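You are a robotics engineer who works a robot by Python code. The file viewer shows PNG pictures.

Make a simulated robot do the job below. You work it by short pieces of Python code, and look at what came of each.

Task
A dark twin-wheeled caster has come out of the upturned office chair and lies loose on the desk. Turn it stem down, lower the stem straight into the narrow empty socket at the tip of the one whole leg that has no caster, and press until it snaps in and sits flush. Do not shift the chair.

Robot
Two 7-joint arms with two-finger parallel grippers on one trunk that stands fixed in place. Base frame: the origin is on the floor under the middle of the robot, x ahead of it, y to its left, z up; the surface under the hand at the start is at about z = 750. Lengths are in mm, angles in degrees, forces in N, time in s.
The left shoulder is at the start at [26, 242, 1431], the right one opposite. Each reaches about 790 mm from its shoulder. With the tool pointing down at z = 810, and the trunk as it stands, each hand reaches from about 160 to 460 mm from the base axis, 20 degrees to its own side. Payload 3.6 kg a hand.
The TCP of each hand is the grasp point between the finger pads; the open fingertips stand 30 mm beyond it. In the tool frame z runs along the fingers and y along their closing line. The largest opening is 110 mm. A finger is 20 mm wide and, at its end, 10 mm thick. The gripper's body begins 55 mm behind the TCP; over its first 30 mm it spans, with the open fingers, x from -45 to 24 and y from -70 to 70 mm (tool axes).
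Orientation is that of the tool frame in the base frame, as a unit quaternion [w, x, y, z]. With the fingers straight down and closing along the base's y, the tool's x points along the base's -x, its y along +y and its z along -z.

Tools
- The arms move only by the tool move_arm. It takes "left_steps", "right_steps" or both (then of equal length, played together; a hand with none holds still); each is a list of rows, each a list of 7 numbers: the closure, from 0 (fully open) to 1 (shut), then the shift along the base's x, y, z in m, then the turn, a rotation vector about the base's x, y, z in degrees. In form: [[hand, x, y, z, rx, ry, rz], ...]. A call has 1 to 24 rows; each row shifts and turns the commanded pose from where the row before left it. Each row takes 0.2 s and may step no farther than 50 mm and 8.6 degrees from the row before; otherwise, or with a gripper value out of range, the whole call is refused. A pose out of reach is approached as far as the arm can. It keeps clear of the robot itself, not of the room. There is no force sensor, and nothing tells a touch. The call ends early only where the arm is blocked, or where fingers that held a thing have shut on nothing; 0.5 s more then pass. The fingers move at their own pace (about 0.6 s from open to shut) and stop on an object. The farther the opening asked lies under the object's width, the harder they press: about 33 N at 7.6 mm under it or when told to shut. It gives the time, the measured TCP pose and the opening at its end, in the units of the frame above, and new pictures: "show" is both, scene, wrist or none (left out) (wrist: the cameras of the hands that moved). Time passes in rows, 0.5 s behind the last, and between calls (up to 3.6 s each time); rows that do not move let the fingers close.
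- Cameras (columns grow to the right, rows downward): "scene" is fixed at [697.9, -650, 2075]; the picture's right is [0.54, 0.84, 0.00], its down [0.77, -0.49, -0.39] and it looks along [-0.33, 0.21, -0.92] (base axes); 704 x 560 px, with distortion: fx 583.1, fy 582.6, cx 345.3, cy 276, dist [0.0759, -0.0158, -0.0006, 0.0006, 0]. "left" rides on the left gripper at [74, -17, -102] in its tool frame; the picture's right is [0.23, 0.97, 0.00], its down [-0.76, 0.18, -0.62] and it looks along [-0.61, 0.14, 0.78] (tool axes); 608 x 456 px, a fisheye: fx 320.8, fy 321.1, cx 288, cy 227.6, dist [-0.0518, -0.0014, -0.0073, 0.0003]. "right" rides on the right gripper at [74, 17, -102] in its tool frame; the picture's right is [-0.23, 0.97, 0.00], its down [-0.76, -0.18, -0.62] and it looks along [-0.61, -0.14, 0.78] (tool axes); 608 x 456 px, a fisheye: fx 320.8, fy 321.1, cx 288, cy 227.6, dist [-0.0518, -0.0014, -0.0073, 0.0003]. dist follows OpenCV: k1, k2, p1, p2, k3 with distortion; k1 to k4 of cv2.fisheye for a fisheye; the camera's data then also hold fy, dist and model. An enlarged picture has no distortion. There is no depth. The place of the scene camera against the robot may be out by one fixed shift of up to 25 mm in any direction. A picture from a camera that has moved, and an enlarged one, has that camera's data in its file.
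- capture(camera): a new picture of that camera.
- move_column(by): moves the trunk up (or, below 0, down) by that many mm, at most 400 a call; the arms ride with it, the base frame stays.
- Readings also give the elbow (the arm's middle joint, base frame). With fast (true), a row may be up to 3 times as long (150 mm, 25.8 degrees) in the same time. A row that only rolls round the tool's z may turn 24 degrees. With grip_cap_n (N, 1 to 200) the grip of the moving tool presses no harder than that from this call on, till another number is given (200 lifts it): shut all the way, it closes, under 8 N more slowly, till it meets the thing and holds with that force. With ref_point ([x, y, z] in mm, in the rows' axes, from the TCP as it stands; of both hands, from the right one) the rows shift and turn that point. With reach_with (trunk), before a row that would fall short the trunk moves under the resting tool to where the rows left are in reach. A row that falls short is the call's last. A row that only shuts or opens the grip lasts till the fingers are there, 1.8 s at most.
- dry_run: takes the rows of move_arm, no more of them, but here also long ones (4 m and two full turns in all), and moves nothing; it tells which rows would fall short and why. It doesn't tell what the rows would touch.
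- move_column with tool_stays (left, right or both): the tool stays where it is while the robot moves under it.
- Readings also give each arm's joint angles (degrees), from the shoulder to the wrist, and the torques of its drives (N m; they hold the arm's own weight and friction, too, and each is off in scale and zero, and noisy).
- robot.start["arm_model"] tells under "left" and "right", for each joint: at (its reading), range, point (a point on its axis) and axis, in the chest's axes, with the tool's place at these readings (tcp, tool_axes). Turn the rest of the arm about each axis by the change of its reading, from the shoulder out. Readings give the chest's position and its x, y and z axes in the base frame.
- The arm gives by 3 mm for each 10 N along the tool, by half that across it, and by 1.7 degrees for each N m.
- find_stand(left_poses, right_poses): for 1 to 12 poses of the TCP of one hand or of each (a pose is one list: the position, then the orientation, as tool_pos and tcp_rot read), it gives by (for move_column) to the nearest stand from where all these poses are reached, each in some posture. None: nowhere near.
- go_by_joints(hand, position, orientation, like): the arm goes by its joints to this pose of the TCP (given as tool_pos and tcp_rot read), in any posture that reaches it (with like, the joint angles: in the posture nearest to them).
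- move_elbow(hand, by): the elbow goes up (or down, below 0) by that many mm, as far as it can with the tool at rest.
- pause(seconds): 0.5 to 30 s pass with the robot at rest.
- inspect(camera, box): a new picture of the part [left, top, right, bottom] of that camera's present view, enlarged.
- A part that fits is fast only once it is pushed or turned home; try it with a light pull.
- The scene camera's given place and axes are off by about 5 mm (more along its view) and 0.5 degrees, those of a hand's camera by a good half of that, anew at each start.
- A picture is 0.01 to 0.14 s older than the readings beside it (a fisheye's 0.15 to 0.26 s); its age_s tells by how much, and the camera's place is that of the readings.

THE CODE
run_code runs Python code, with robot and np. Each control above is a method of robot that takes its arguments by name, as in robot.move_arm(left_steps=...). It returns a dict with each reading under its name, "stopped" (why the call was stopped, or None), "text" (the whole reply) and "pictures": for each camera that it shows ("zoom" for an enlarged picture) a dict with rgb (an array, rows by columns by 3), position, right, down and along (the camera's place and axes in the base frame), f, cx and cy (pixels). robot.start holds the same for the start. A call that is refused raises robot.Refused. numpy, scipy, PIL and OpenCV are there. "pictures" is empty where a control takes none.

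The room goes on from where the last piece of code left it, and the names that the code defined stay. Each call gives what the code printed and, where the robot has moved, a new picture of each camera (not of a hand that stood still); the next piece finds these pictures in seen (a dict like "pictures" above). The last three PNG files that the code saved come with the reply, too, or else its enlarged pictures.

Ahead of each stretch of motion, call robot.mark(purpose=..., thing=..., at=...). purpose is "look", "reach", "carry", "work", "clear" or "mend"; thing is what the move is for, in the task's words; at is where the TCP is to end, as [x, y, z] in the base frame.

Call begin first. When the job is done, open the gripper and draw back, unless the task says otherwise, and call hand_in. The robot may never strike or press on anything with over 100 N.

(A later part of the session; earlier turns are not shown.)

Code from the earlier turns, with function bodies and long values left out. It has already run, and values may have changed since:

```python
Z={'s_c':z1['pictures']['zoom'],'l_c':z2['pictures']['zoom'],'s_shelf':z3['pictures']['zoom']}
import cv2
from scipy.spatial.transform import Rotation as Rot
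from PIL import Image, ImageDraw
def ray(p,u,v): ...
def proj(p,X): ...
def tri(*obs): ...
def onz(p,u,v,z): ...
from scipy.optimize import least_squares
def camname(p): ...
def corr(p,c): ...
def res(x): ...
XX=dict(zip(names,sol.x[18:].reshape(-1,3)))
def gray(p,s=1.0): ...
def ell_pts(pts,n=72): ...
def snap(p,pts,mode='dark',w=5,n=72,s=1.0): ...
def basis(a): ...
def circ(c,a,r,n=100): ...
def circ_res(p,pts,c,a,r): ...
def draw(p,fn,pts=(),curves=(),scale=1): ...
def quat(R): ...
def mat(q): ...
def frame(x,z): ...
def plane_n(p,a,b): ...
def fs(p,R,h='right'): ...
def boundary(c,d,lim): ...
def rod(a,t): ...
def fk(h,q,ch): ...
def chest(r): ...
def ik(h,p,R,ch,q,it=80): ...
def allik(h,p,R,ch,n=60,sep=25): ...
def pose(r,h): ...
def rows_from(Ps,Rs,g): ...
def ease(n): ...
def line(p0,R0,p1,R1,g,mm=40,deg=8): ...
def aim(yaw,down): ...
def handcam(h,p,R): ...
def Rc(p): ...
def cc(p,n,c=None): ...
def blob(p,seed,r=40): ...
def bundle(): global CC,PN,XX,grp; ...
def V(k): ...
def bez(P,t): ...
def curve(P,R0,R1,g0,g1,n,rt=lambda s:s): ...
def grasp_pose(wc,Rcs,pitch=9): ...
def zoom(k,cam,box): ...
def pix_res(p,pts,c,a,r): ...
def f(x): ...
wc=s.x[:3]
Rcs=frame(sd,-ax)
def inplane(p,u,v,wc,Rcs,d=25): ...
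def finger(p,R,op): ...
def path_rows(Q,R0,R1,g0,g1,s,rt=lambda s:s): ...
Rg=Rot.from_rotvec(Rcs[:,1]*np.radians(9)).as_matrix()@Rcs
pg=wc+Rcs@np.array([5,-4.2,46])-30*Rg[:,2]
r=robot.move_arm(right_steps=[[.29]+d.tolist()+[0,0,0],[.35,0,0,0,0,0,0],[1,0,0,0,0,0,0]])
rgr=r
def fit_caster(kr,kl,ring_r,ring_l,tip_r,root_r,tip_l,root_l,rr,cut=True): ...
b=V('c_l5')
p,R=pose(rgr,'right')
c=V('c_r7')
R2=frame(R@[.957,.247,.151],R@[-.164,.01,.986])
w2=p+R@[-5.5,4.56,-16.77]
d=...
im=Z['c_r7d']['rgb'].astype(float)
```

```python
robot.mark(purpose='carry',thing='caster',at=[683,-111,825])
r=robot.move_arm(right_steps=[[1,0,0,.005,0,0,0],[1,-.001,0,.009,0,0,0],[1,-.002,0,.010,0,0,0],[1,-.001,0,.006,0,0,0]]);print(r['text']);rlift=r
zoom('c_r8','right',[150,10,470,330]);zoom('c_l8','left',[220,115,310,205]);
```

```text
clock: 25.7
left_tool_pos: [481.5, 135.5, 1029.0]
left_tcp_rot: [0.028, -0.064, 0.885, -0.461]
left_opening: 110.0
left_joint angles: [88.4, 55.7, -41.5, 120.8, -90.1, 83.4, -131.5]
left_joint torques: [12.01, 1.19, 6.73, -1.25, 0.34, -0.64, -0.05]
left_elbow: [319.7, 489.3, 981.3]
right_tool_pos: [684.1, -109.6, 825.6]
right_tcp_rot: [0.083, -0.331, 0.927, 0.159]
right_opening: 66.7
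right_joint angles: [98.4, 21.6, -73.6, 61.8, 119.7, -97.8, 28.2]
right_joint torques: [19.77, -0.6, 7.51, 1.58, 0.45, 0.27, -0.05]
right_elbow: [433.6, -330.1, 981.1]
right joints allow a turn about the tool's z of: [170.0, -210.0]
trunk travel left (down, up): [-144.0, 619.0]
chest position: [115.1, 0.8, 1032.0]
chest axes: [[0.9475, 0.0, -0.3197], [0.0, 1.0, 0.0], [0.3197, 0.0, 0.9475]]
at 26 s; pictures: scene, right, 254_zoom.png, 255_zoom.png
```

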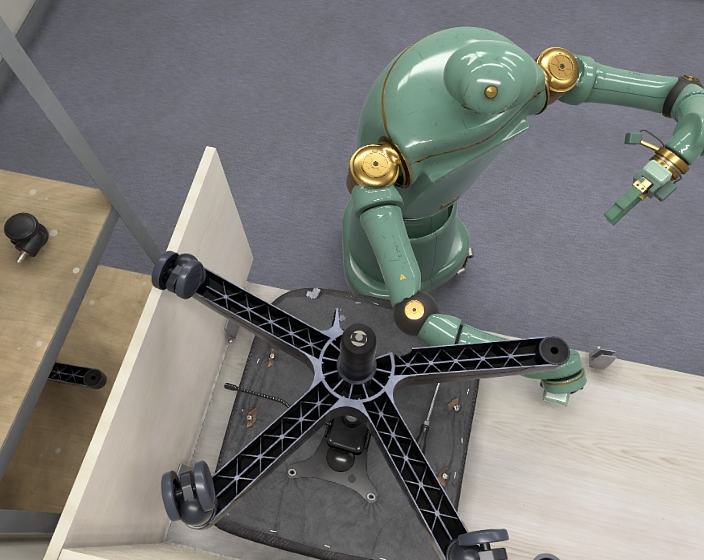

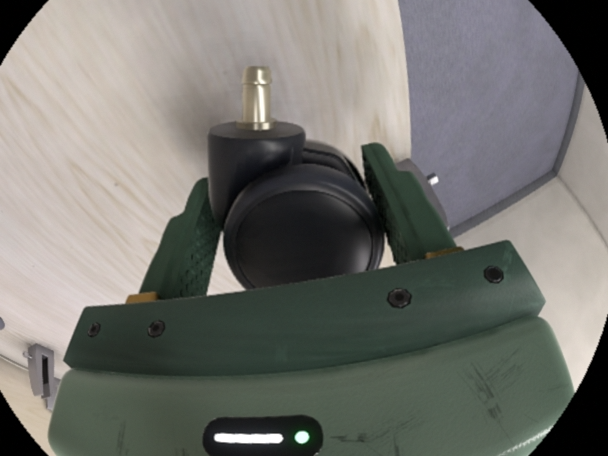

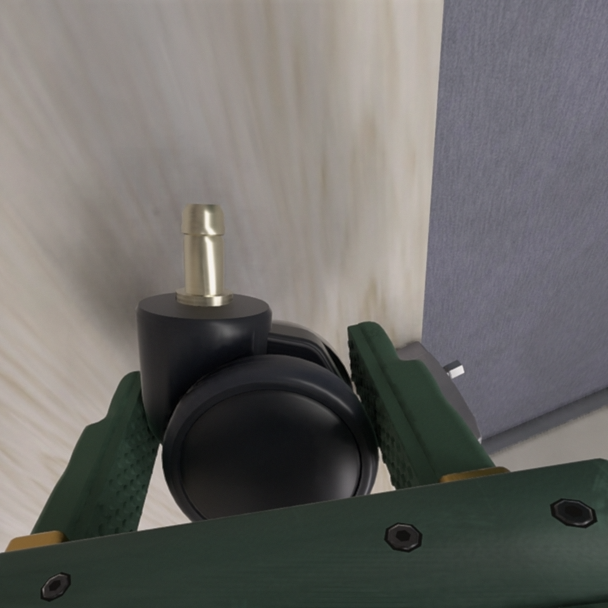

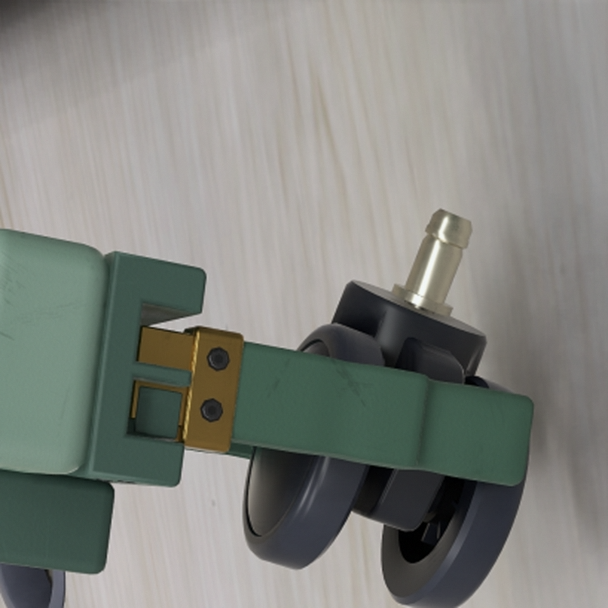

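```python
st=np.array([.957,.247,.151]);st/=np.linalg.norm(st);tipt=np.array([55.1,.9,20.2])
nb=np.array([-.02,.026,1]);nb/=np.linalg.norm(nb);sock=XX['sock'].copy()
def Rins(psi,st,nb):
    A=frame(st,[0,0,1]);B=frame([np.cos(np.radians(psi)),np.sin(np.radians(psi)),0],-nb)
    At=frame([0,0,1],st)
    return B@At.T
Ri=Rins(3,st,nb);print(Ri,Ri@st,'tcp at touch',sock-Ri@tipt)
Rm=Rins(20,st,nb);pm=np.array([640,-100,1010.])
p,R=pose(rlift,'right')
rows,Ps,Rs=curve([p,[650,-105,900],pm],R,Rm,1,1,14)
print(robot.dry_run(right_steps=rows)['text'])
q=np.array(rlift['right_joint angles']);ch=chest(rlift)
def sim(Ps,Rs,chs):
    global q
    for P_,R_,ch in zip(Ps,Rs,chs):
        q,ok=ik('right',P_,R_,ch,q);pts=fk('right',q,ch)[2];print(ok,P_.round(),q.round(),'el',pts[3].round(),'wr',pts[5].round(),'cam',(P_+R_@[74,17,-102]).round())
sim(Ps,Rs,[ch]*99)
def chby(by):
    a=np.interp(-by,[0,260,400],[.94,9.3,18.7]);return np.array([np.interp(-by,[0,260,400],[7,57,116]),0,1431.7+by]),Rot.from_euler('y',a,degrees=True).as_matrix()
bys=np.arange(-350,-99,50);sim([pm+[0,0,b+400] for b in bys],[Rm]*9,[chby(b) for b in bys])
rows2,Ps2,Rs2=curve([pm+[0,0,300],sock-Ri@tipt+nb*60,sock-Ri@tipt-nb*22],Rm,Ri,1,1,6);sim(Ps2,Rs2,[chby(-100)]*9)
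```

```text
[[-0.114 -0.083  0.99 ]
 [-0.282  0.958  0.048]
 [-0.953 -0.274 -0.133]] [ 0.02  -0.026 -0.999] tcp at touch [ 636.067 -256.925 1297.76 ]
every row is in reach
True [ 684. -110.  826.] [ 98.  22. -74.  62. 120. -98.  28.] el [ 431. -329.  980.] wr [ 675. -176. 1003.] cam [ 611. -176.  906.]
True [ 682. -109.  831.] [ 98.  24. -73.  66. 117. -95.  29.] el [ 427. -340.  980.] wr [ 665. -177. 1008.] cam [ 605. -176.  908.]
True [ 677. -109.  843.] [ 98.  27. -73.  74. 113. -91.  32.] el [ 421. -358.  980.] wr [ 645. -178. 1016.] cam [ 594. -175.  912.]
True [ 671. -108.  857.] [ 97.  31. -73.  82. 107. -86.  35.] el [ 413. -376.  980.] wr [ 621. -179. 1025.] cam [ 580. -173.  917.]
True [ 666. -107.  871.] [ 97.  34. -72.  89. 100. -83.  39.] el [ 405. -390.  981.] wr [ 598. -180. 1033.] cam [ 568. -171.  921.]
True [ 662. -106.  886.] [ 97.  36. -71.  96.  94. -79.  42.] el [ 399. -402.  981.] wr [ 576. -181. 1038.] cam [ 558. -169.  924.]
True [ 658. -105.  901.] [ 96.  38. -71. 101.  87. -77.  46.] el [ 393. -411.  980.] wr [ 556. -180. 1042.] cam [ 550. -167.  927.]
True [ 654. -105.  916.] [ 96.  40. -70. 106.  79. -75.  50.] el [ 387. -418.  979.] wr [ 537. -180. 1045.] cam [ 543. -164.  930.]
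True [ 651. -104.  931.] [ 95.  41. -69. 110.  72. -74.  54.] el [ 383. -424.  977.] wr [ 520. -178. 1046.] cam [ 538. -161.  933.]
True [ 648. -103.  946.] [ 94.  42. -68. 114.  65. -73.  57.] el [ 380. -427.  974.] wr [ 505. -176. 1046.] cam [ 534. -158.  935.]
True [ 646. -102.  961.] [ 93.  42. -67. 117.  57. -73.  61.] el [ 377. -429.  970.] wr [ 491. -174. 1045.] cam [ 532. -154.  938.]
True [ 644. -102.  976.] [ 92.  42. -66. 119.  50. -73.  64.] el [ 376. -430.  965.] wr [ 480. -171. 1043.] cam [ 532. -150.  941.]
True [ 642. -101.  992.] [ 90.  42. -66. 121.  43. -74.  67.] el [ 375. -429.  959.] wr [ 471. -168. 1041.] cam [ 533. -147.  945.]
True [ 641. -100. 1004.] [ 89.  41. -65. 123.  37. -74.  68.] el [ 375. -427.  954.] wr [ 465. -165. 1038.] cam [ 535. -143.  948.]
True [ 640. -100. 1010.] [ 89.  41. -65. 123.  34. -74.  69.] el [ 375. -426.  951.] wr [ 463. -164. 1037.] cam [ 536. -142.  949.]
True [ 640. -100. 1060.] [ 87.  40. -66. 118.  33. -70.  68.] el [ 360. -422. 1007.] wr [ 463. -164. 1087.] cam [ 536. -142.  999.]
True [ 640. -100. 1110.] [ 85.  39. -68. 114.  32. -65.  67.] el [ 344. -417. 1064.] wr [ 463. -164. 1137.] cam [ 536. -142. 1049.]
True [ 640. -100. 1160.] [ 84.  38. -69. 109.  31. -62.  65.] el [ 330. -412. 1120.] wr [ 463. -164. 1187.] cam [ 536. -142. 1099.]
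True [ 640. -100. 1210.] [ 83.  37. -70. 107.  30. -60.  65.] el [ 323. -409. 1173.] wr [ 463. -164. 1237.] cam [ 536. -142. 1149.]
True [ 640. -100. 1260.] [ 82.  37. -71. 104.  30. -58.  64.] el [ 317. -406. 1226.] wr [ 463. -164. 1287.] cam [ 536. -142. 1199.]
True [ 640. -100. 1310.] [ 81.  36. -72. 102.  30. -56.  64.] el [ 310. -402. 1280.] wr [ 463. -164. 1337.] cam [ 536. -142. 1249.]
True [ 640. -100. 1310.] [ 81.  36. -72. 102.  30. -56.  64.] el [ 310. -402. 1280.] wr [ 463. -164. 1337.] cam [ 536. -142. 1249.]
True [ 639. -117. 1315.] [ 81.  38. -71. 103.  31. -57.  64.] el [ 304. -412. 1282.] wr [ 460. -175. 1342.] cam [ 535. -156. 1254.]
True [ 638. -150. 1323.] [ 82.  42. -70. 105.  32. -58.  64.] el [ 293. -429. 1287.] wr [ 457. -199. 1349.] cam [ 532. -183. 1262.]
True [ 637. -193. 1328.] [ 82.  47. -69. 106.  33. -59.  65.] el [ 276. -450. 1290.] wr [ 453. -229. 1354.] cam [ 529. -219. 1266.]
True [ 636. -234. 1319.] [ 80.  51. -69. 107.  31. -58.  66.] el [ 258. -468. 1287.] wr [ 450. -259. 1345.] cam [ 526. -253. 1258.]
True [ 636. -255. 1293.] [ 76.  53. -68. 107.  26. -58.  70.] el [ 248. -474. 1275.] wr [ 448. -269. 1318.] cam [ 526. -268. 1231.]
True [ 637. -257. 1276.] [ 73.  52. -68. 107.  22. -60.  73.] el [ 248. -472. 1265.] wr [ 448. -267. 1301.] cam [ 526. -267. 1214.]
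at 26 s; pictures: scene
```

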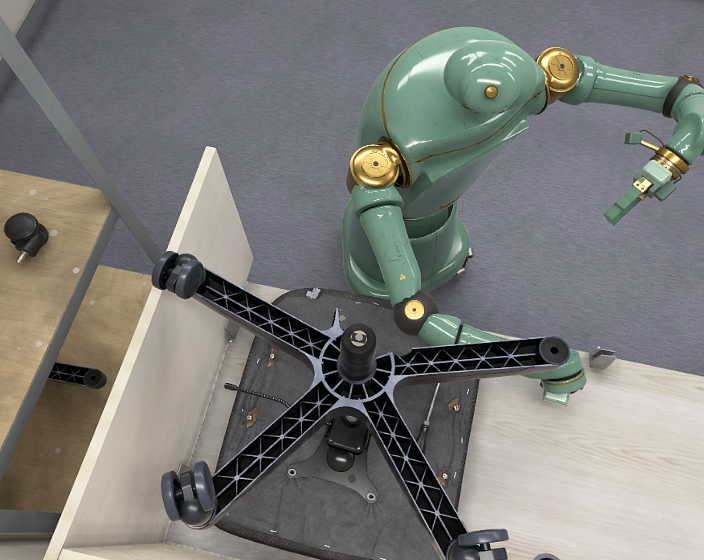

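```python
pm=np.array([645,-95,1025.])
rows,Ps,Rs=curve([p,[655,-102,905],pm],R,Rm,1,1,15)
robot.mark(purpose='carry',thing='caster',at=pm.tolist())
r=robot.move_arm(right_steps=rows);print(r['text']);rturn=r
zoom('c_r9','right',[150,10,470,330]);
```

```text
clock: 29.0
left_tool_pos: [481.5, 135.5, 1029.0]
left_tcp_rot: [0.028, -0.064, 0.885, -0.461]
left_opening: 110.0
left_joint angles: [88.6, 55.7, -41.4, 120.8, -90.1, 83.5, -131.4]
left_joint torques: [12.06, 0.77, 6.95, -1.29, 0.33, -0.63, -0.06]
left_elbow: [319.7, 488.1, 980.0]
right_tool_pos: [644.8, -97.1, 1025.9]
right_tcp_rot: [0.656, -0.234, 0.718, 0.021]
right_opening: 66.6
right_joint angles: [92.0, 40.1, -64.8, 121.6, 36.7, -74.6, 69.0]
right_joint torques: [14.94, 0.81, 8.44, 0.9, -0.73, 0.17, -0.15]
right_elbow: [382.1, -422.5, 963.3]
right joints allow a turn about the tool's z of: [180.0, -310.0]
trunk travel left (down, up): [-144.0, 619.0]
chest position: [115.7, -0.2, 1030.7]
chest axes: [[0.9471, 0.0, -0.321], [0.0, 1.0, 0.0], [0.321, 0.0, 0.9471]]
at 29 s; pictures: scene, right, 260_zoom.png
```

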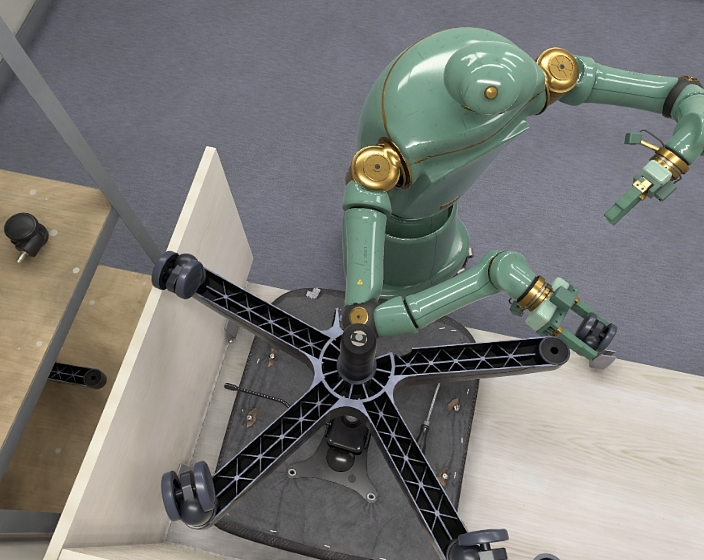

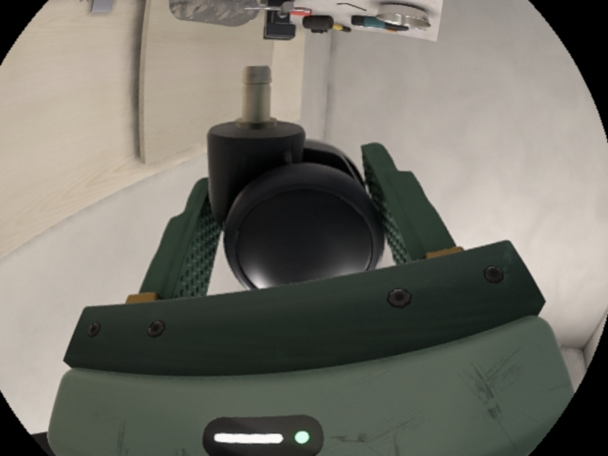

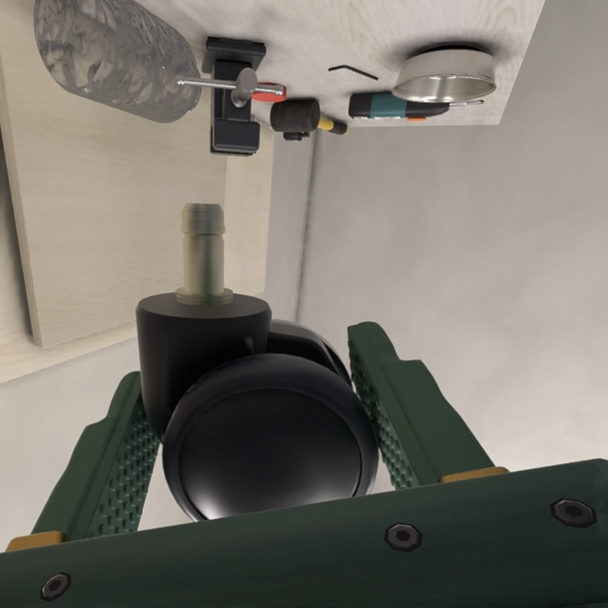

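```python
robot.mark(purpose='carry',thing='caster',at=[645,-97,1321])
r=robot.move_column(by=295);print(r['text']);rup=r
```

```text
clock: 33.1
left_tool_pos: [480.9, 135.3, 1324.1]
left_tcp_rot: [0.035, -0.061, 0.885, -0.46]
left_opening: 110.0
left_joint angles: [80.9, 47.3, -52.5, 98.6, -90.4, 85.5, -146.4]
left_joint torques: [15.16, 0.18, 7.58, -0.5, 0.49, -0.43, -0.02]
left_elbow: [266.7, 454.6, 1295.4]
right_tool_pos: [645.1, -96.2, 1321.2]
right_tcp_rot: [0.656, -0.233, 0.718, 0.017]
right_opening: 66.6
right_joint angles: [63.6, 23.6, -44.0, 98.3, 34.1, -62.8, 38.0]
right_joint torques: [16.6, 0.49, 7.48, 3.19, -0.42, 0.53, -0.08]
right_elbow: [305.9, -346.6, 1201.3]
trunk travel left (down, up): [-439.0, 324.0]
chest position: [19.7, 0.5, 1327.0]
chest axes: [[0.9986, 0.0, -0.0525], [0.0, 1.0, -0.0001], [0.0525, 0.0001, 0.9986]]
at 33 s; pictures: scene, right, left
```

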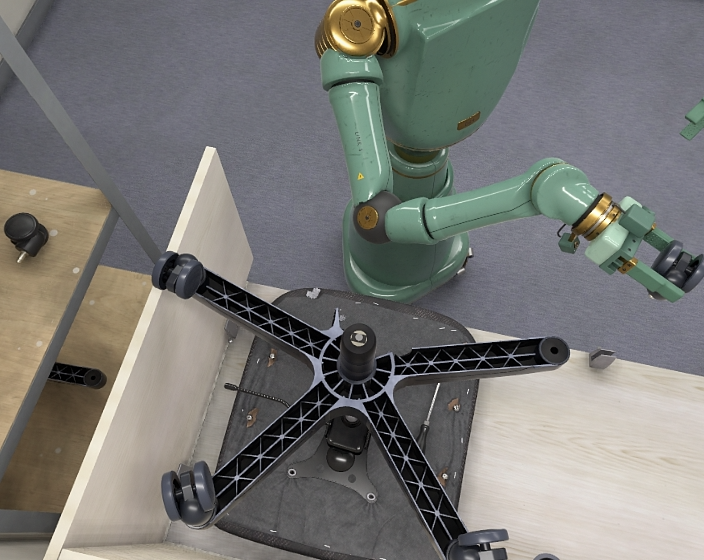

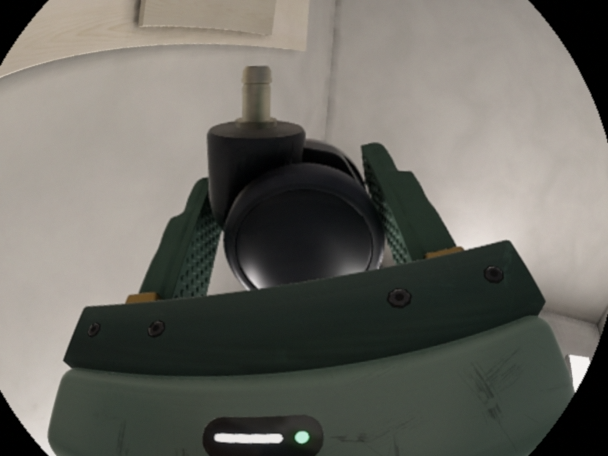

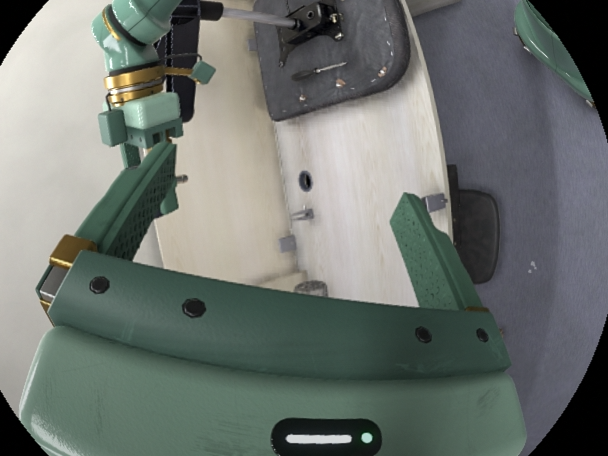

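```python
zoom('sock_s2','scene',[525,328,585,376]);print(blob(Z['sock_s2'],(345,262),15))
rim={'sock_s':snap(Z['sock_s'],[(192,235),(205,180),(250,130),(320,113),(400,132),(470,190),(503,270),(490,350),(440,398),(370,410),(290,387),(220,320)],'up',w=4),
'sock_r':snap(Z['sock_r'],[(188,298),(203,262),(250,243),(310,242),(380,258),(445,295),(488,345),(487,390),(440,420),(370,420),(290,397),(220,352)],'up',w=4),
'sock_l':snap(Z['sock_l'],[(263,320),(270,275),(295,249),(320,262),(338,305),(343,360),(335,405),(312,428),(287,410),(269,370)],'up',w=3)}
hole={}
for k,sdd in (('sock_s',(345,262)),('sock_l',(304,338)),('sock_r',(348,334))):
    e=blob(Z[k],sdd,15);pts=cv2.ellipse2Poly((int(round(e[0][0])),int(round(e[0][1]))),(int(e[1][0]/2),int(e[1][1]/2)),int(e[2]),0,360,15)
    hole[k]=snap(Z[k],pts,'up',w=3,n=36)
ks=list(rim)
def f(x):
    n=np.array([x[0],x[1],1]);n/=np.linalg.norm(n);r=[]
    for i,k in enumerate(ks):
        o=x[5+3*i:8+3*i];r+=[pix_res(V(k),rim[k],sock+o+n*x[4],n,x[2]),pix_res(V(k),hole[k],sock+o,n,x[3]),o*2]
    return np.concatenate(r)
s=least_squares(f,[0,0,20,6,0]+[0]*9,loss='soft_l1',f_scale=.5);print(s.x,np.median(abs(s.fun)))
ns=np.array([s.x[0],s.x[1],1]);ns/=np.linalg.norm(ns);r_rim,r_hole,h_rim=s.x[2:5]
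draw(V('sock_r'),'a.png',np.r_[rim['sock_r'],hole['sock_r']],[circ(sock+ns*h_rim,ns,r_rim),circ(sock,ns,r_hole)])
zoom('stem_r','right',[200,45,315,160]);Image.fromarray(Z['stem_r']['rgb']).save('b.png')
zoom('top_s','scene',[624,230,704,305]);Image.fromarray(Z['top_s']['rgb']).save('c.png')
```

```text
((344.78948974609375, 262.57525634765625), (80.00293731689453, 93.01749420166016), 123.9898681640625)
[-0.02   0.026 19.638  5.716  0.971 -0.024  0.001  0.035  0.156  0.01  -0.184  0.049  0.027  0.146] 0.10941418370447994
at 33 s; pictures: a.png, b.png, c.png
```

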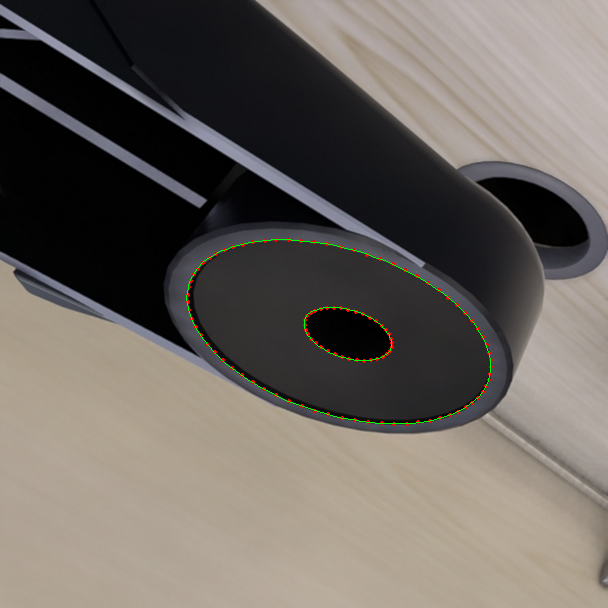

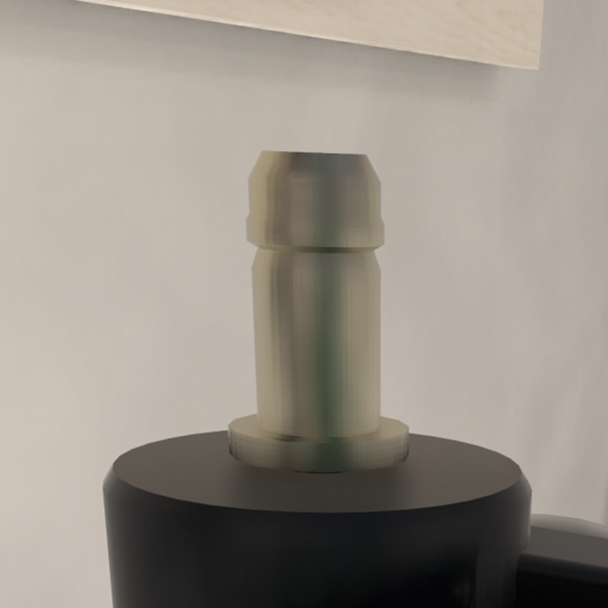

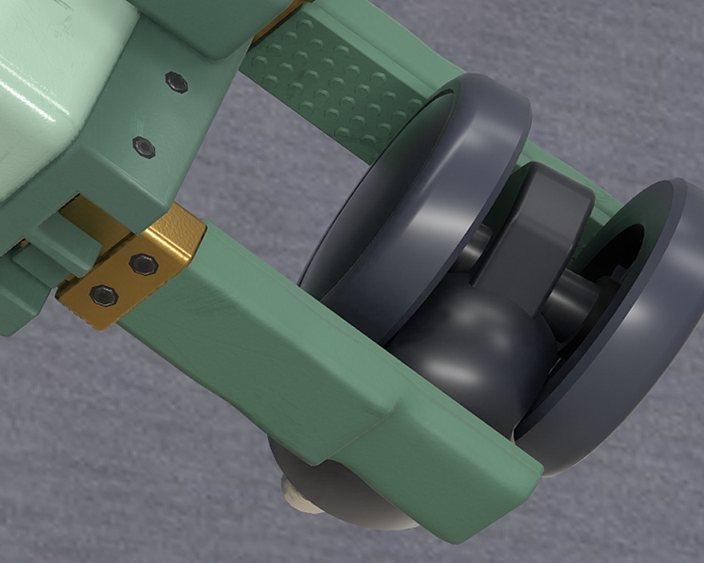

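```python
def fit_stem(k,rr,face,tip_px,others=(),use=None):
    c=V(k);p,R=pose(rr,'right')
    pts=snap(Z[k],face,'abs',w=4,n=90)
    if use is not None: pts=pts[use(pts)]
    o,d=ray(c,*tip_px)
    def unpack(x):
        s_=R@np.array([1,x[1],x[2]]);s_/=np.linalg.norm(s_);return o+d*x[0],s_
    def f(x):
        t,s_=unpack(x);r=[pix_res(c,pts,t-s_*x[3],s_,x[4])]
        tt=R.T@(t-p)
        for k2,r2,uv in others:
            p2,R2=pose(r2,'right');r.append(proj(V(k2),p2+R2@tt)[0]-uv)
        return np.concatenate(r)
    s=least_squares(f,[120,.25,.15,25,19],loss='soft_l1',f_scale=.7);t,s_=unpack(s.x)
    print(s.x,'tip',R.T@(t-p),'dir',R.T@s_,np.median(abs(s.fun)),s.fun[-2*len(others):])
    draw(c,'a.png',pts,[circ(t-s_*s.x[3],s_,s.x[4]),circ(t,s_,4),circ(t-s_*22.3,s_,7.5)])
    return R.T@(t-p),R.T@s_
face=[(113,467),(130,448),(170,436),(220,431),(420,435),(480,447),(515,463),(521,478),(495,496),(420,510),(320,512),(220,505),(150,491)]
use=lambda q:~((q[:,0]>222)&(q[:,0]<415)&(q[:,1]<470))
tipt,st=fit_stem('stem_r',rup,face,(314,152.5),[('c_l8',rlift,(456,214))],use)
zoom('stem_l','left',[160,155,210,205]);p,R=pose(rup,'right');t=p+R@tipt
draw(V('stem_l'),'b.png',[],[circ(t,R@st,4),circ(t-R@st*7,R@st,5.4)]);draw(V('top_s'),'c.png',[],[circ(t,R@st,4),circ(t-R@st*7,R@st,5.4),circ(t-R@st*27,R@st,20)])
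```

```text
[119.661   0.222   0.643  24.923  16.346] tip [56.314  2.394 18.912] dir [0.827 0.184 0.531] 0.11839092407799345 [ 0.312 -5.636]
at 33 s; pictures: a.png, b.png, c.png
```

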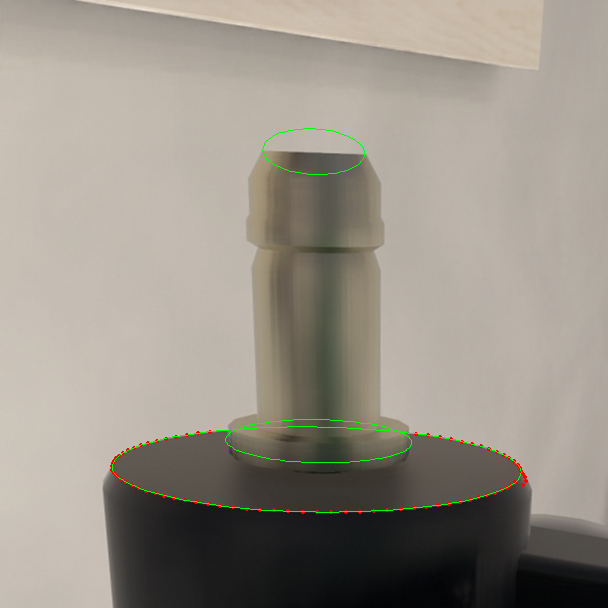

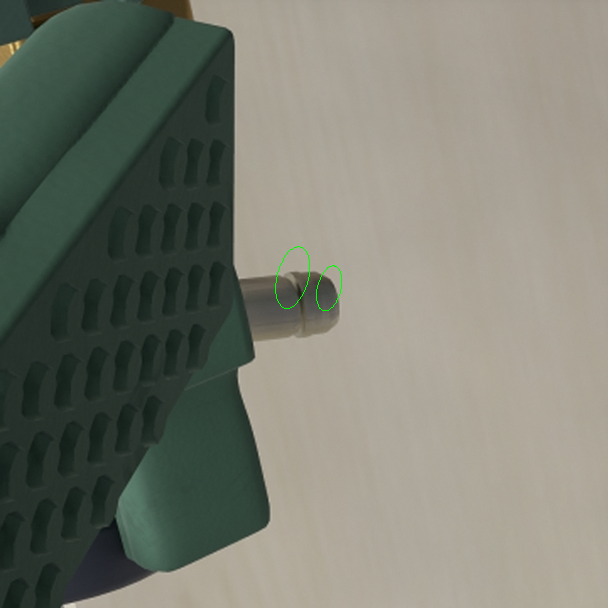

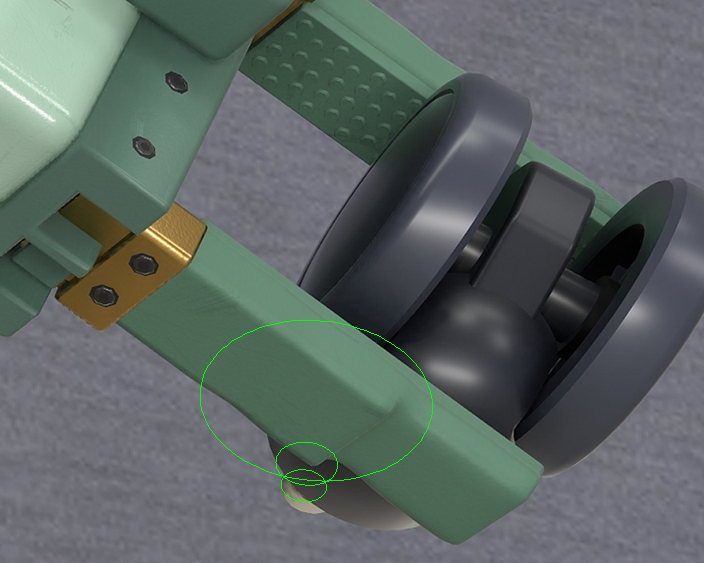

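```python
def fit_stem(k,rr,face,tip_px,others=(),use=None):
    c=V(k);p,R=pose(rr,'right')
    pts=snap(Z[k],face,'abs',w=4,n=90)
    if use is not None: pts=pts[use(pts)]
    o,d=ray(c,*tip_px)
    def unpack(x):
        s_=R@np.array([1,x[1],x[2]]);s_/=np.linalg.norm(s_);return o+d*x[0],s_
    def f(x):
        t,s_=unpack(x);r=[pix_res(c,pts,t-s_*x[3],s_,x[4]),[100*(d@s_)]]
        tt=R.T@(t-p)
        for k2,r2,uv in others:
            p2,R2=pose(r2,'right');r.append(.1*(proj(V(k2),p2+R2@tt)[0]-uv))
        return np.concatenate(r)
    s=least_squares(f,[121,.25,.17,25,18],loss='soft_l1',f_scale=.7,bounds=([100,0,0,20,10],[140,.5,.35,30,25]));t,s_=unpack(s.x)
    print(s.x,'tip',R.T@(t-p),'dir',R.T@s_,np.median(abs(s.fun)),s.fun[-2*len(others)-1:])
    draw(c,'a.png',pts,[circ(t-s_*s.x[3],s_,s.x[4]),circ(t,s_,4),circ(t-s_*22.3,s_,7.5)])
    return R.T@(t-p),R.T@s_
tipt,st=fit_stem('stem_r',rup,face,(314,152.5),[('c_l8',rlift,(456,214)),('stem_l',rup,(331,301))],use)
t=p+R@tipt
draw(V('stem_l'),'b.png',[],[circ(t,R@st,4),circ(t-R@st*7,R@st,5.4),circ(t-R@st*17,R@st,5.2)]);draw(V('top_s'),'c.png',[],[circ(t,R@st,4),circ(t-R@st*7,R@st,5.4),circ(t-R@st*27,R@st,19)])
print('left-view plane check',plane_n(V('c_l8'),(456,214),(424,297))@(pose(rlift,'right')[1]@st))
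```

```text
[121.581   0.264   0.164  24.307  18.062] tip [56.065  2.158 20.801] dir [0.955 0.252 0.156] 0.12383800564189558 [-0.1    0.674 -0.3   -0.186 -0.251]
left-view plane check -0.0015290216471194856
at 33 s; pictures: a.png, b.png, c.png
```

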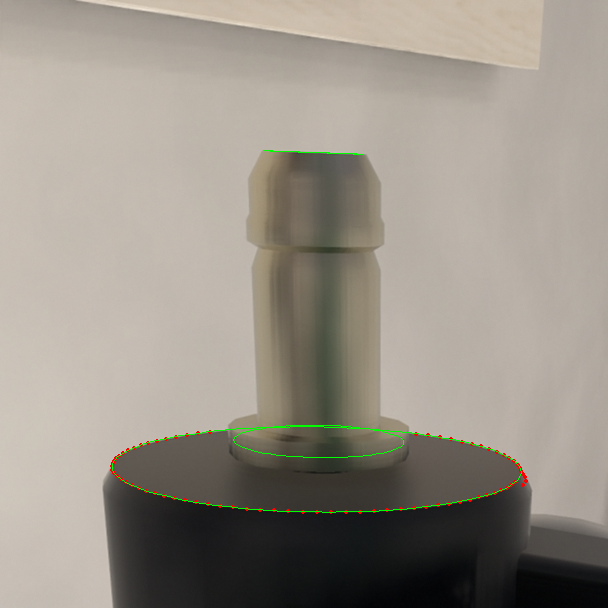

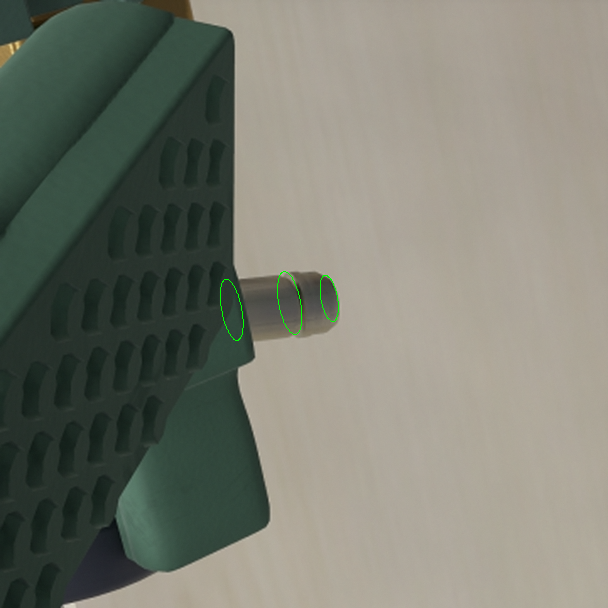

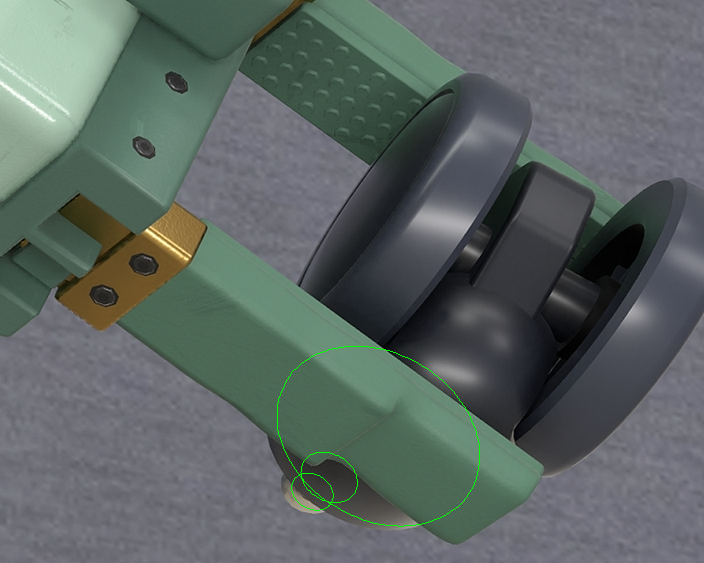

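```python
Ri=Rins(5,st,ns);ph=sock+ns*9-Ri@tipt
p,R=pose(rup,'right')
rows,Ps,Rs=curve([p,ph+[0,12,22],ph],R,Ri,1,1,10,rt=lambda s:min(1,s/.9))
t=robot.dry_run(right_steps=rows)['text'];print(t,ph)
if t.startswith('every'):
    robot.mark(purpose='carry',thing='caster, to the empty socket',at=ph.tolist())
    r=robot.move_arm(right_steps=rows);print(r['text']);rh=r
    p,R=pose(r,'right');print('tip-sock',p+R@tipt-sock,'dir',R@st)
    zoom('h_r','right',[175,0,335,160]);zoom('h_l','left',[135,78,195,138]);zoom('h_s','scene',[515,305,615,385])
```

```text
every row is in reach [ 635.37  -257.782 1308.094]
clock: 35.5
left_tool_pos: [481.2, 135.6, 1325.3]
left_tcp_rot: [0.032, -0.063, 0.884, -0.463]
left_opening: 110.0
left_joint angles: [80.7, 47.3, -52.3, 98.4, -89.9, 85.6, -146.5]
left_joint torques: [15.26, -0.1, 7.46, -0.3, 0.46, -0.49, -0.04]
left_elbow: [265.9, 453.9, 1292.8]
right_tool_pos: [635.5, -257.4, 1309.1]
right_tcp_rot: [0.652, -0.139, 0.742, -0.067]
right_opening: 66.6
right_joint angles: [55.6, 40.2, -35.2, 105.6, 33.9, -65.2, 42.7]
right_joint torques: [15.63, 2.66, 7.64, 2.79, -0.49, 0.48, -0.11]
right_elbow: [250.7, -427.3, 1190.6]
right joints allow a turn about the tool's z of: [200.0, -290.0]
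trunk travel left (down, up): [-439.0, 324.0]
chest position: [19.7, 0.3, 1326.7]
chest axes: [[0.9986, 0.0, -0.0526], [0.0, 1.0, 0.0001], [0.0526, -0.0001, 0.9986]]
tip-sock [-0.158  0.515  9.998] dir [ 0.019 -0.027 -0.999]
at 36 s; pictures: scene, right, 270_zoom.png, 271_zoom.png, 272_zoom.png
```

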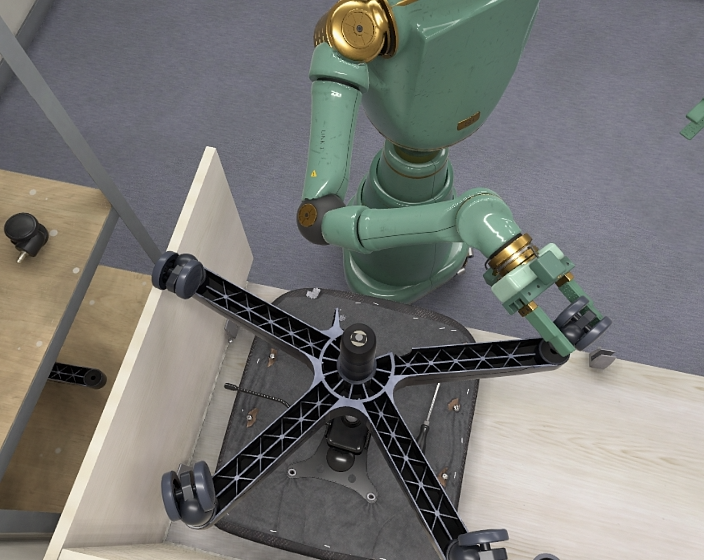

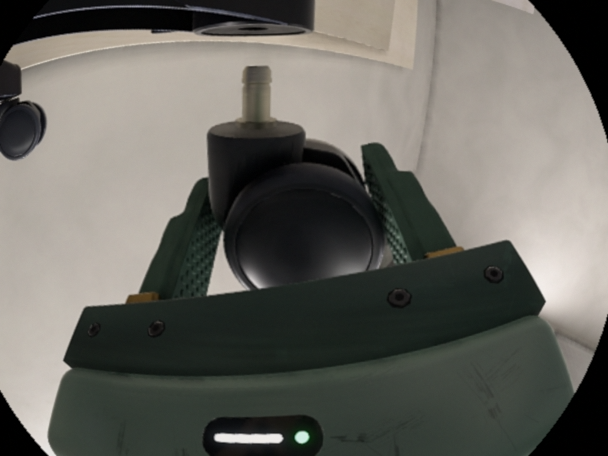

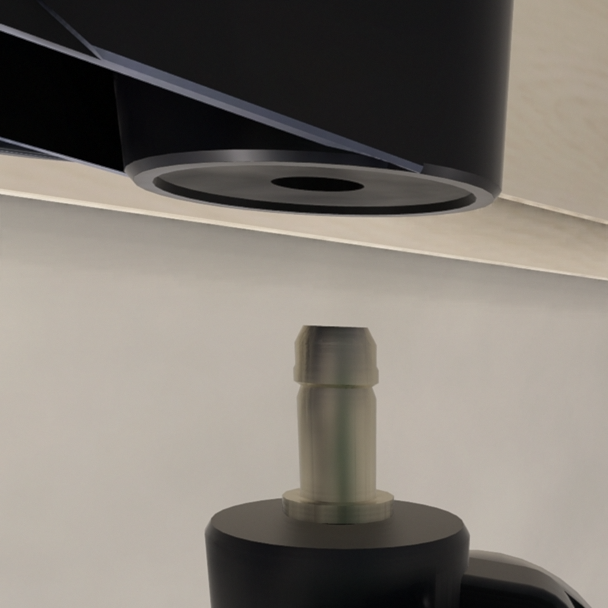

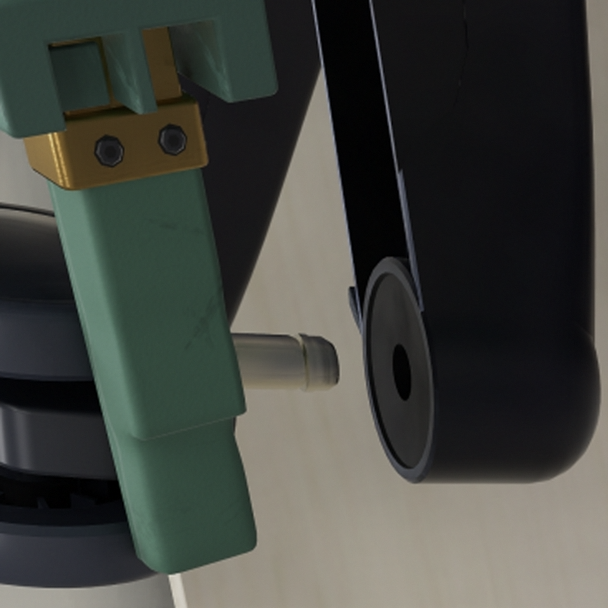

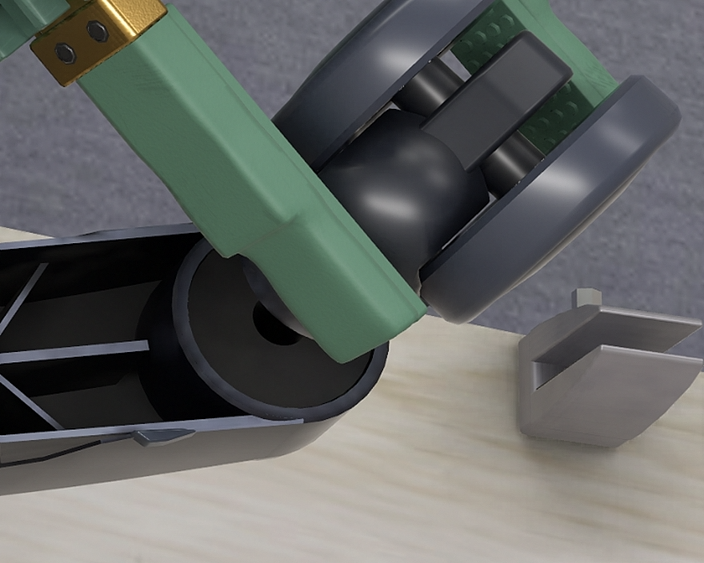

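```python
a,b=V('h_r'),V('h_l')
print(blob(Z['h_r'],(318,183),18),blob(Z['h_l'],(402,370),12))
T=tri((a,336,326.5),(b,333,362));H=tri((a,*blob(Z['h_r'],(318,183),18)[0]),(b,*blob(Z['h_l'],(402,370),12)[0]))
d=T[0]-H[0];print(T,H,d,'height',d@ns,'lateral',d-ns*(d@ns));print('model tip',p+R@tipt,sock)
rr_=snap(Z['h_r'],[(152,181),(175,170),(230,163),(300,162),(380,167),(440,180),(476,199),(450,209),(380,215),(300,212),(220,204),(170,192)],'up',w=2.5)
def f(x):
    n=np.array([x[3],x[4],1]);n/=np.linalg.norm(n);return pix_res(a,rr_,x[:3]+n*h_rim,n,r_rim)
s=least_squares(f,list(H[0])+[-.02,.026],loss='soft_l1',f_scale=.5);print('rim fit right cam',s.x,np.median(abs(s.fun)))
sw=R@st
for v_,fn in((a,'a.png'),(b,'b.png')):
    draw(v_,fn,rr_ if v_ is a else [],[circ(T[0],sw,4),circ(T[0]-sw*7,sw,5.6),circ(T[0]-sw*17,sw,5.4),circ(H[0],ns,r_hole),circ(H[0]+ns,ns,r_rim),np.array([T[0]-sw*20,T[0]+sw*(d@ns)])],scale=2)
```

```text
((317.5940856933594, 183.7188720703125), (11.207762718200684, 85.55221557617188), 93.0818862915039) ((401.57403564453125, 371.7012939453125), (15.490692138671875, 54.75068283081055), 172.7997589111328)
(array([ 650. , -272.5, 1254.4]), [0.6, 0.6]) (array([ 653. , -274.9, 1239.1]), [0.8, 0.8]) [-3.   2.4 15.3] height 15.414729443643706 lateral [-2.685  2.003 -0.106]
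model tip [ 649.562 -270.114 1252.344] [ 649.72  -270.629 1242.347]
rim fit right cam [ 651.23  -274.71  1238.483   -0.025    0.031] 0.24275455802087037
at 36 s; pictures: a.png, b.png
```

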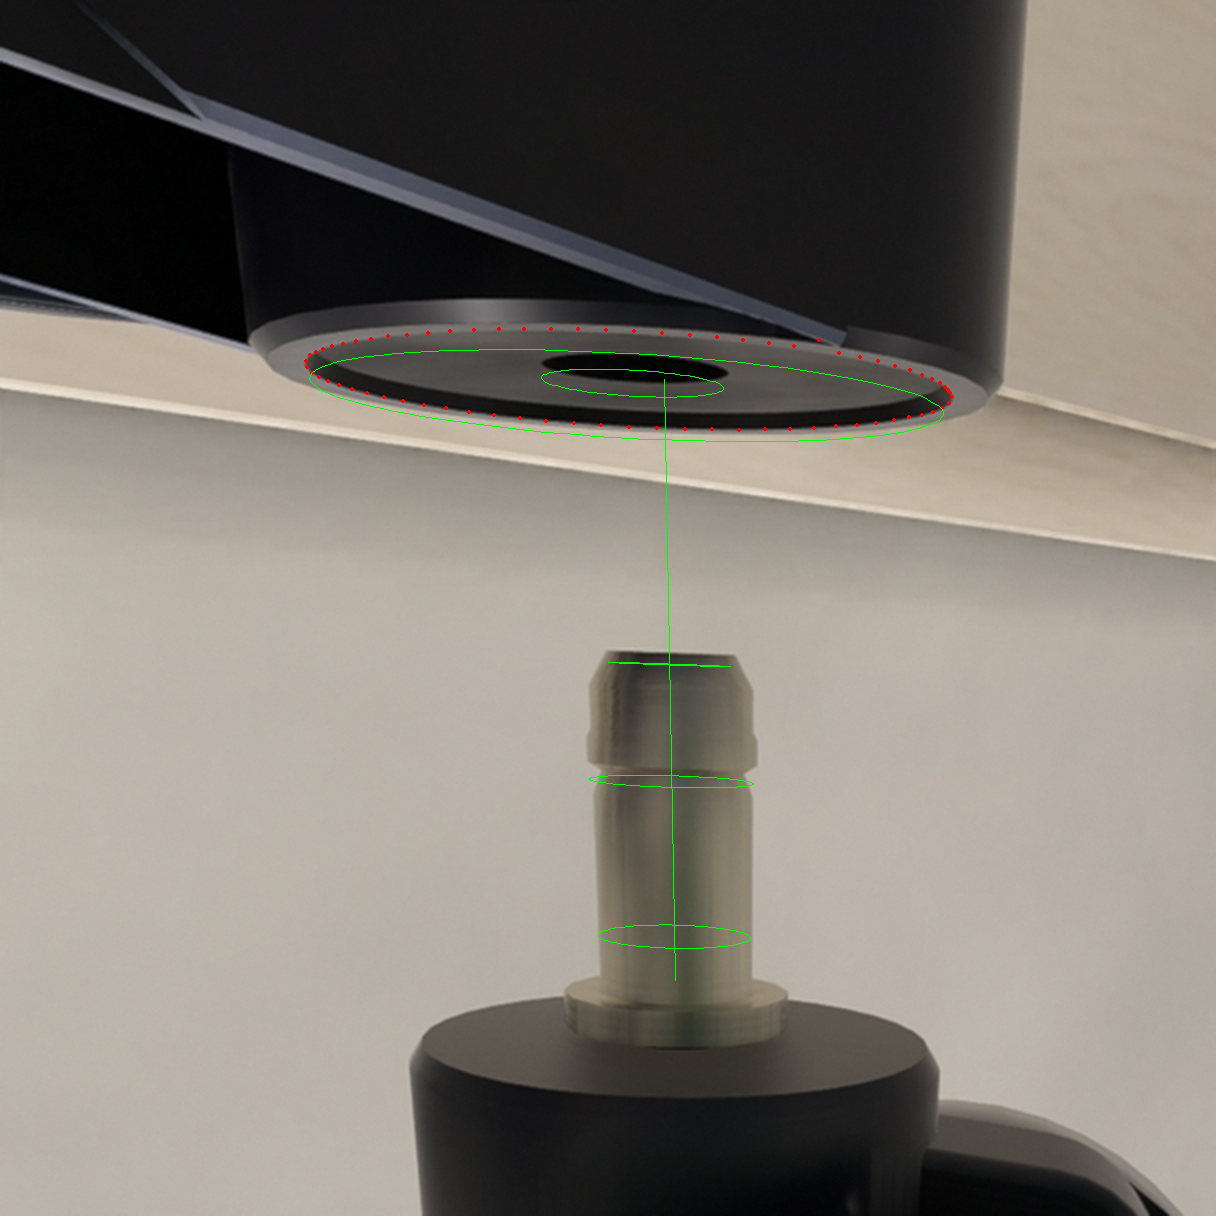

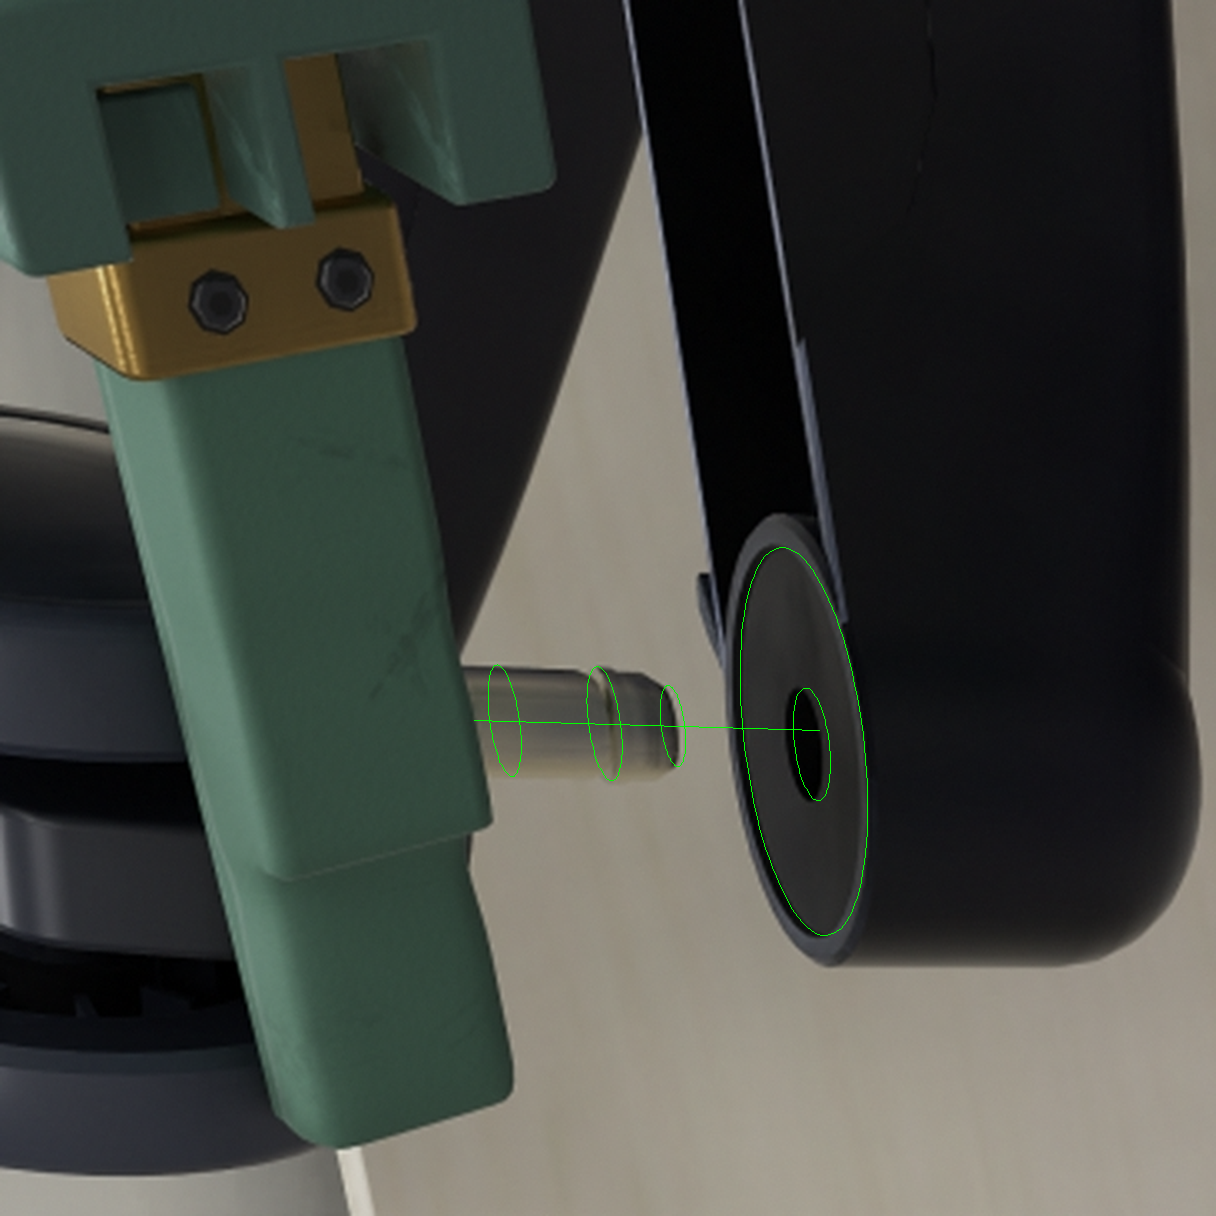

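```python
for k,rr in(('c_r7',rgr),('c_r8',rlift),('stem_r',rup),('h_r',rh)):
    p_,R_=pose(rr,'right');print(k,R_.T@(Z[k]['position']-p_),R_.T@Z[k]['along'])
dv=(np.array([2.55,-2.0,0.1])-ns*12.8)/1000
robot.mark(purpose='carry',thing='caster, to the empty socket',at=(p+dv*1000).tolist())
r=robot.move_arm(right_steps=[[1]+(dv*w).tolist()+[0,0,0] for w in(.3,.35,.25,.1)]);rh2=r
p,R=pose(r,'right');print(r['stopped'],p,p-pose(rh,'right')[0],r['right_joint torques'])
zoom('h_r2','right',[175,0,335,160]);zoom('h_l2','left',[135,78,195,138]);
```

```text
c_r7 [  74.902   17.206 -103.414] [-0.609 -0.142  0.781]
c_r8 [  74.28    17.05  -104.992] [-0.607 -0.142  0.782]
stem_r [  74.962   17.98  -101.585] [-0.607 -0.141  0.782]
h_r [  74.644   15.55  -103.564] [-0.608 -0.14   0.782]
None [ 638.  -259.6 1297.2] [  2.5  -2.2 -11.9] [12.86, 2.14, 6.21, 2.2, -0.11, 0.34, -0.08]
at 36 s; pictures: scene, right, 275_zoom.png, 276_zoom.png
```

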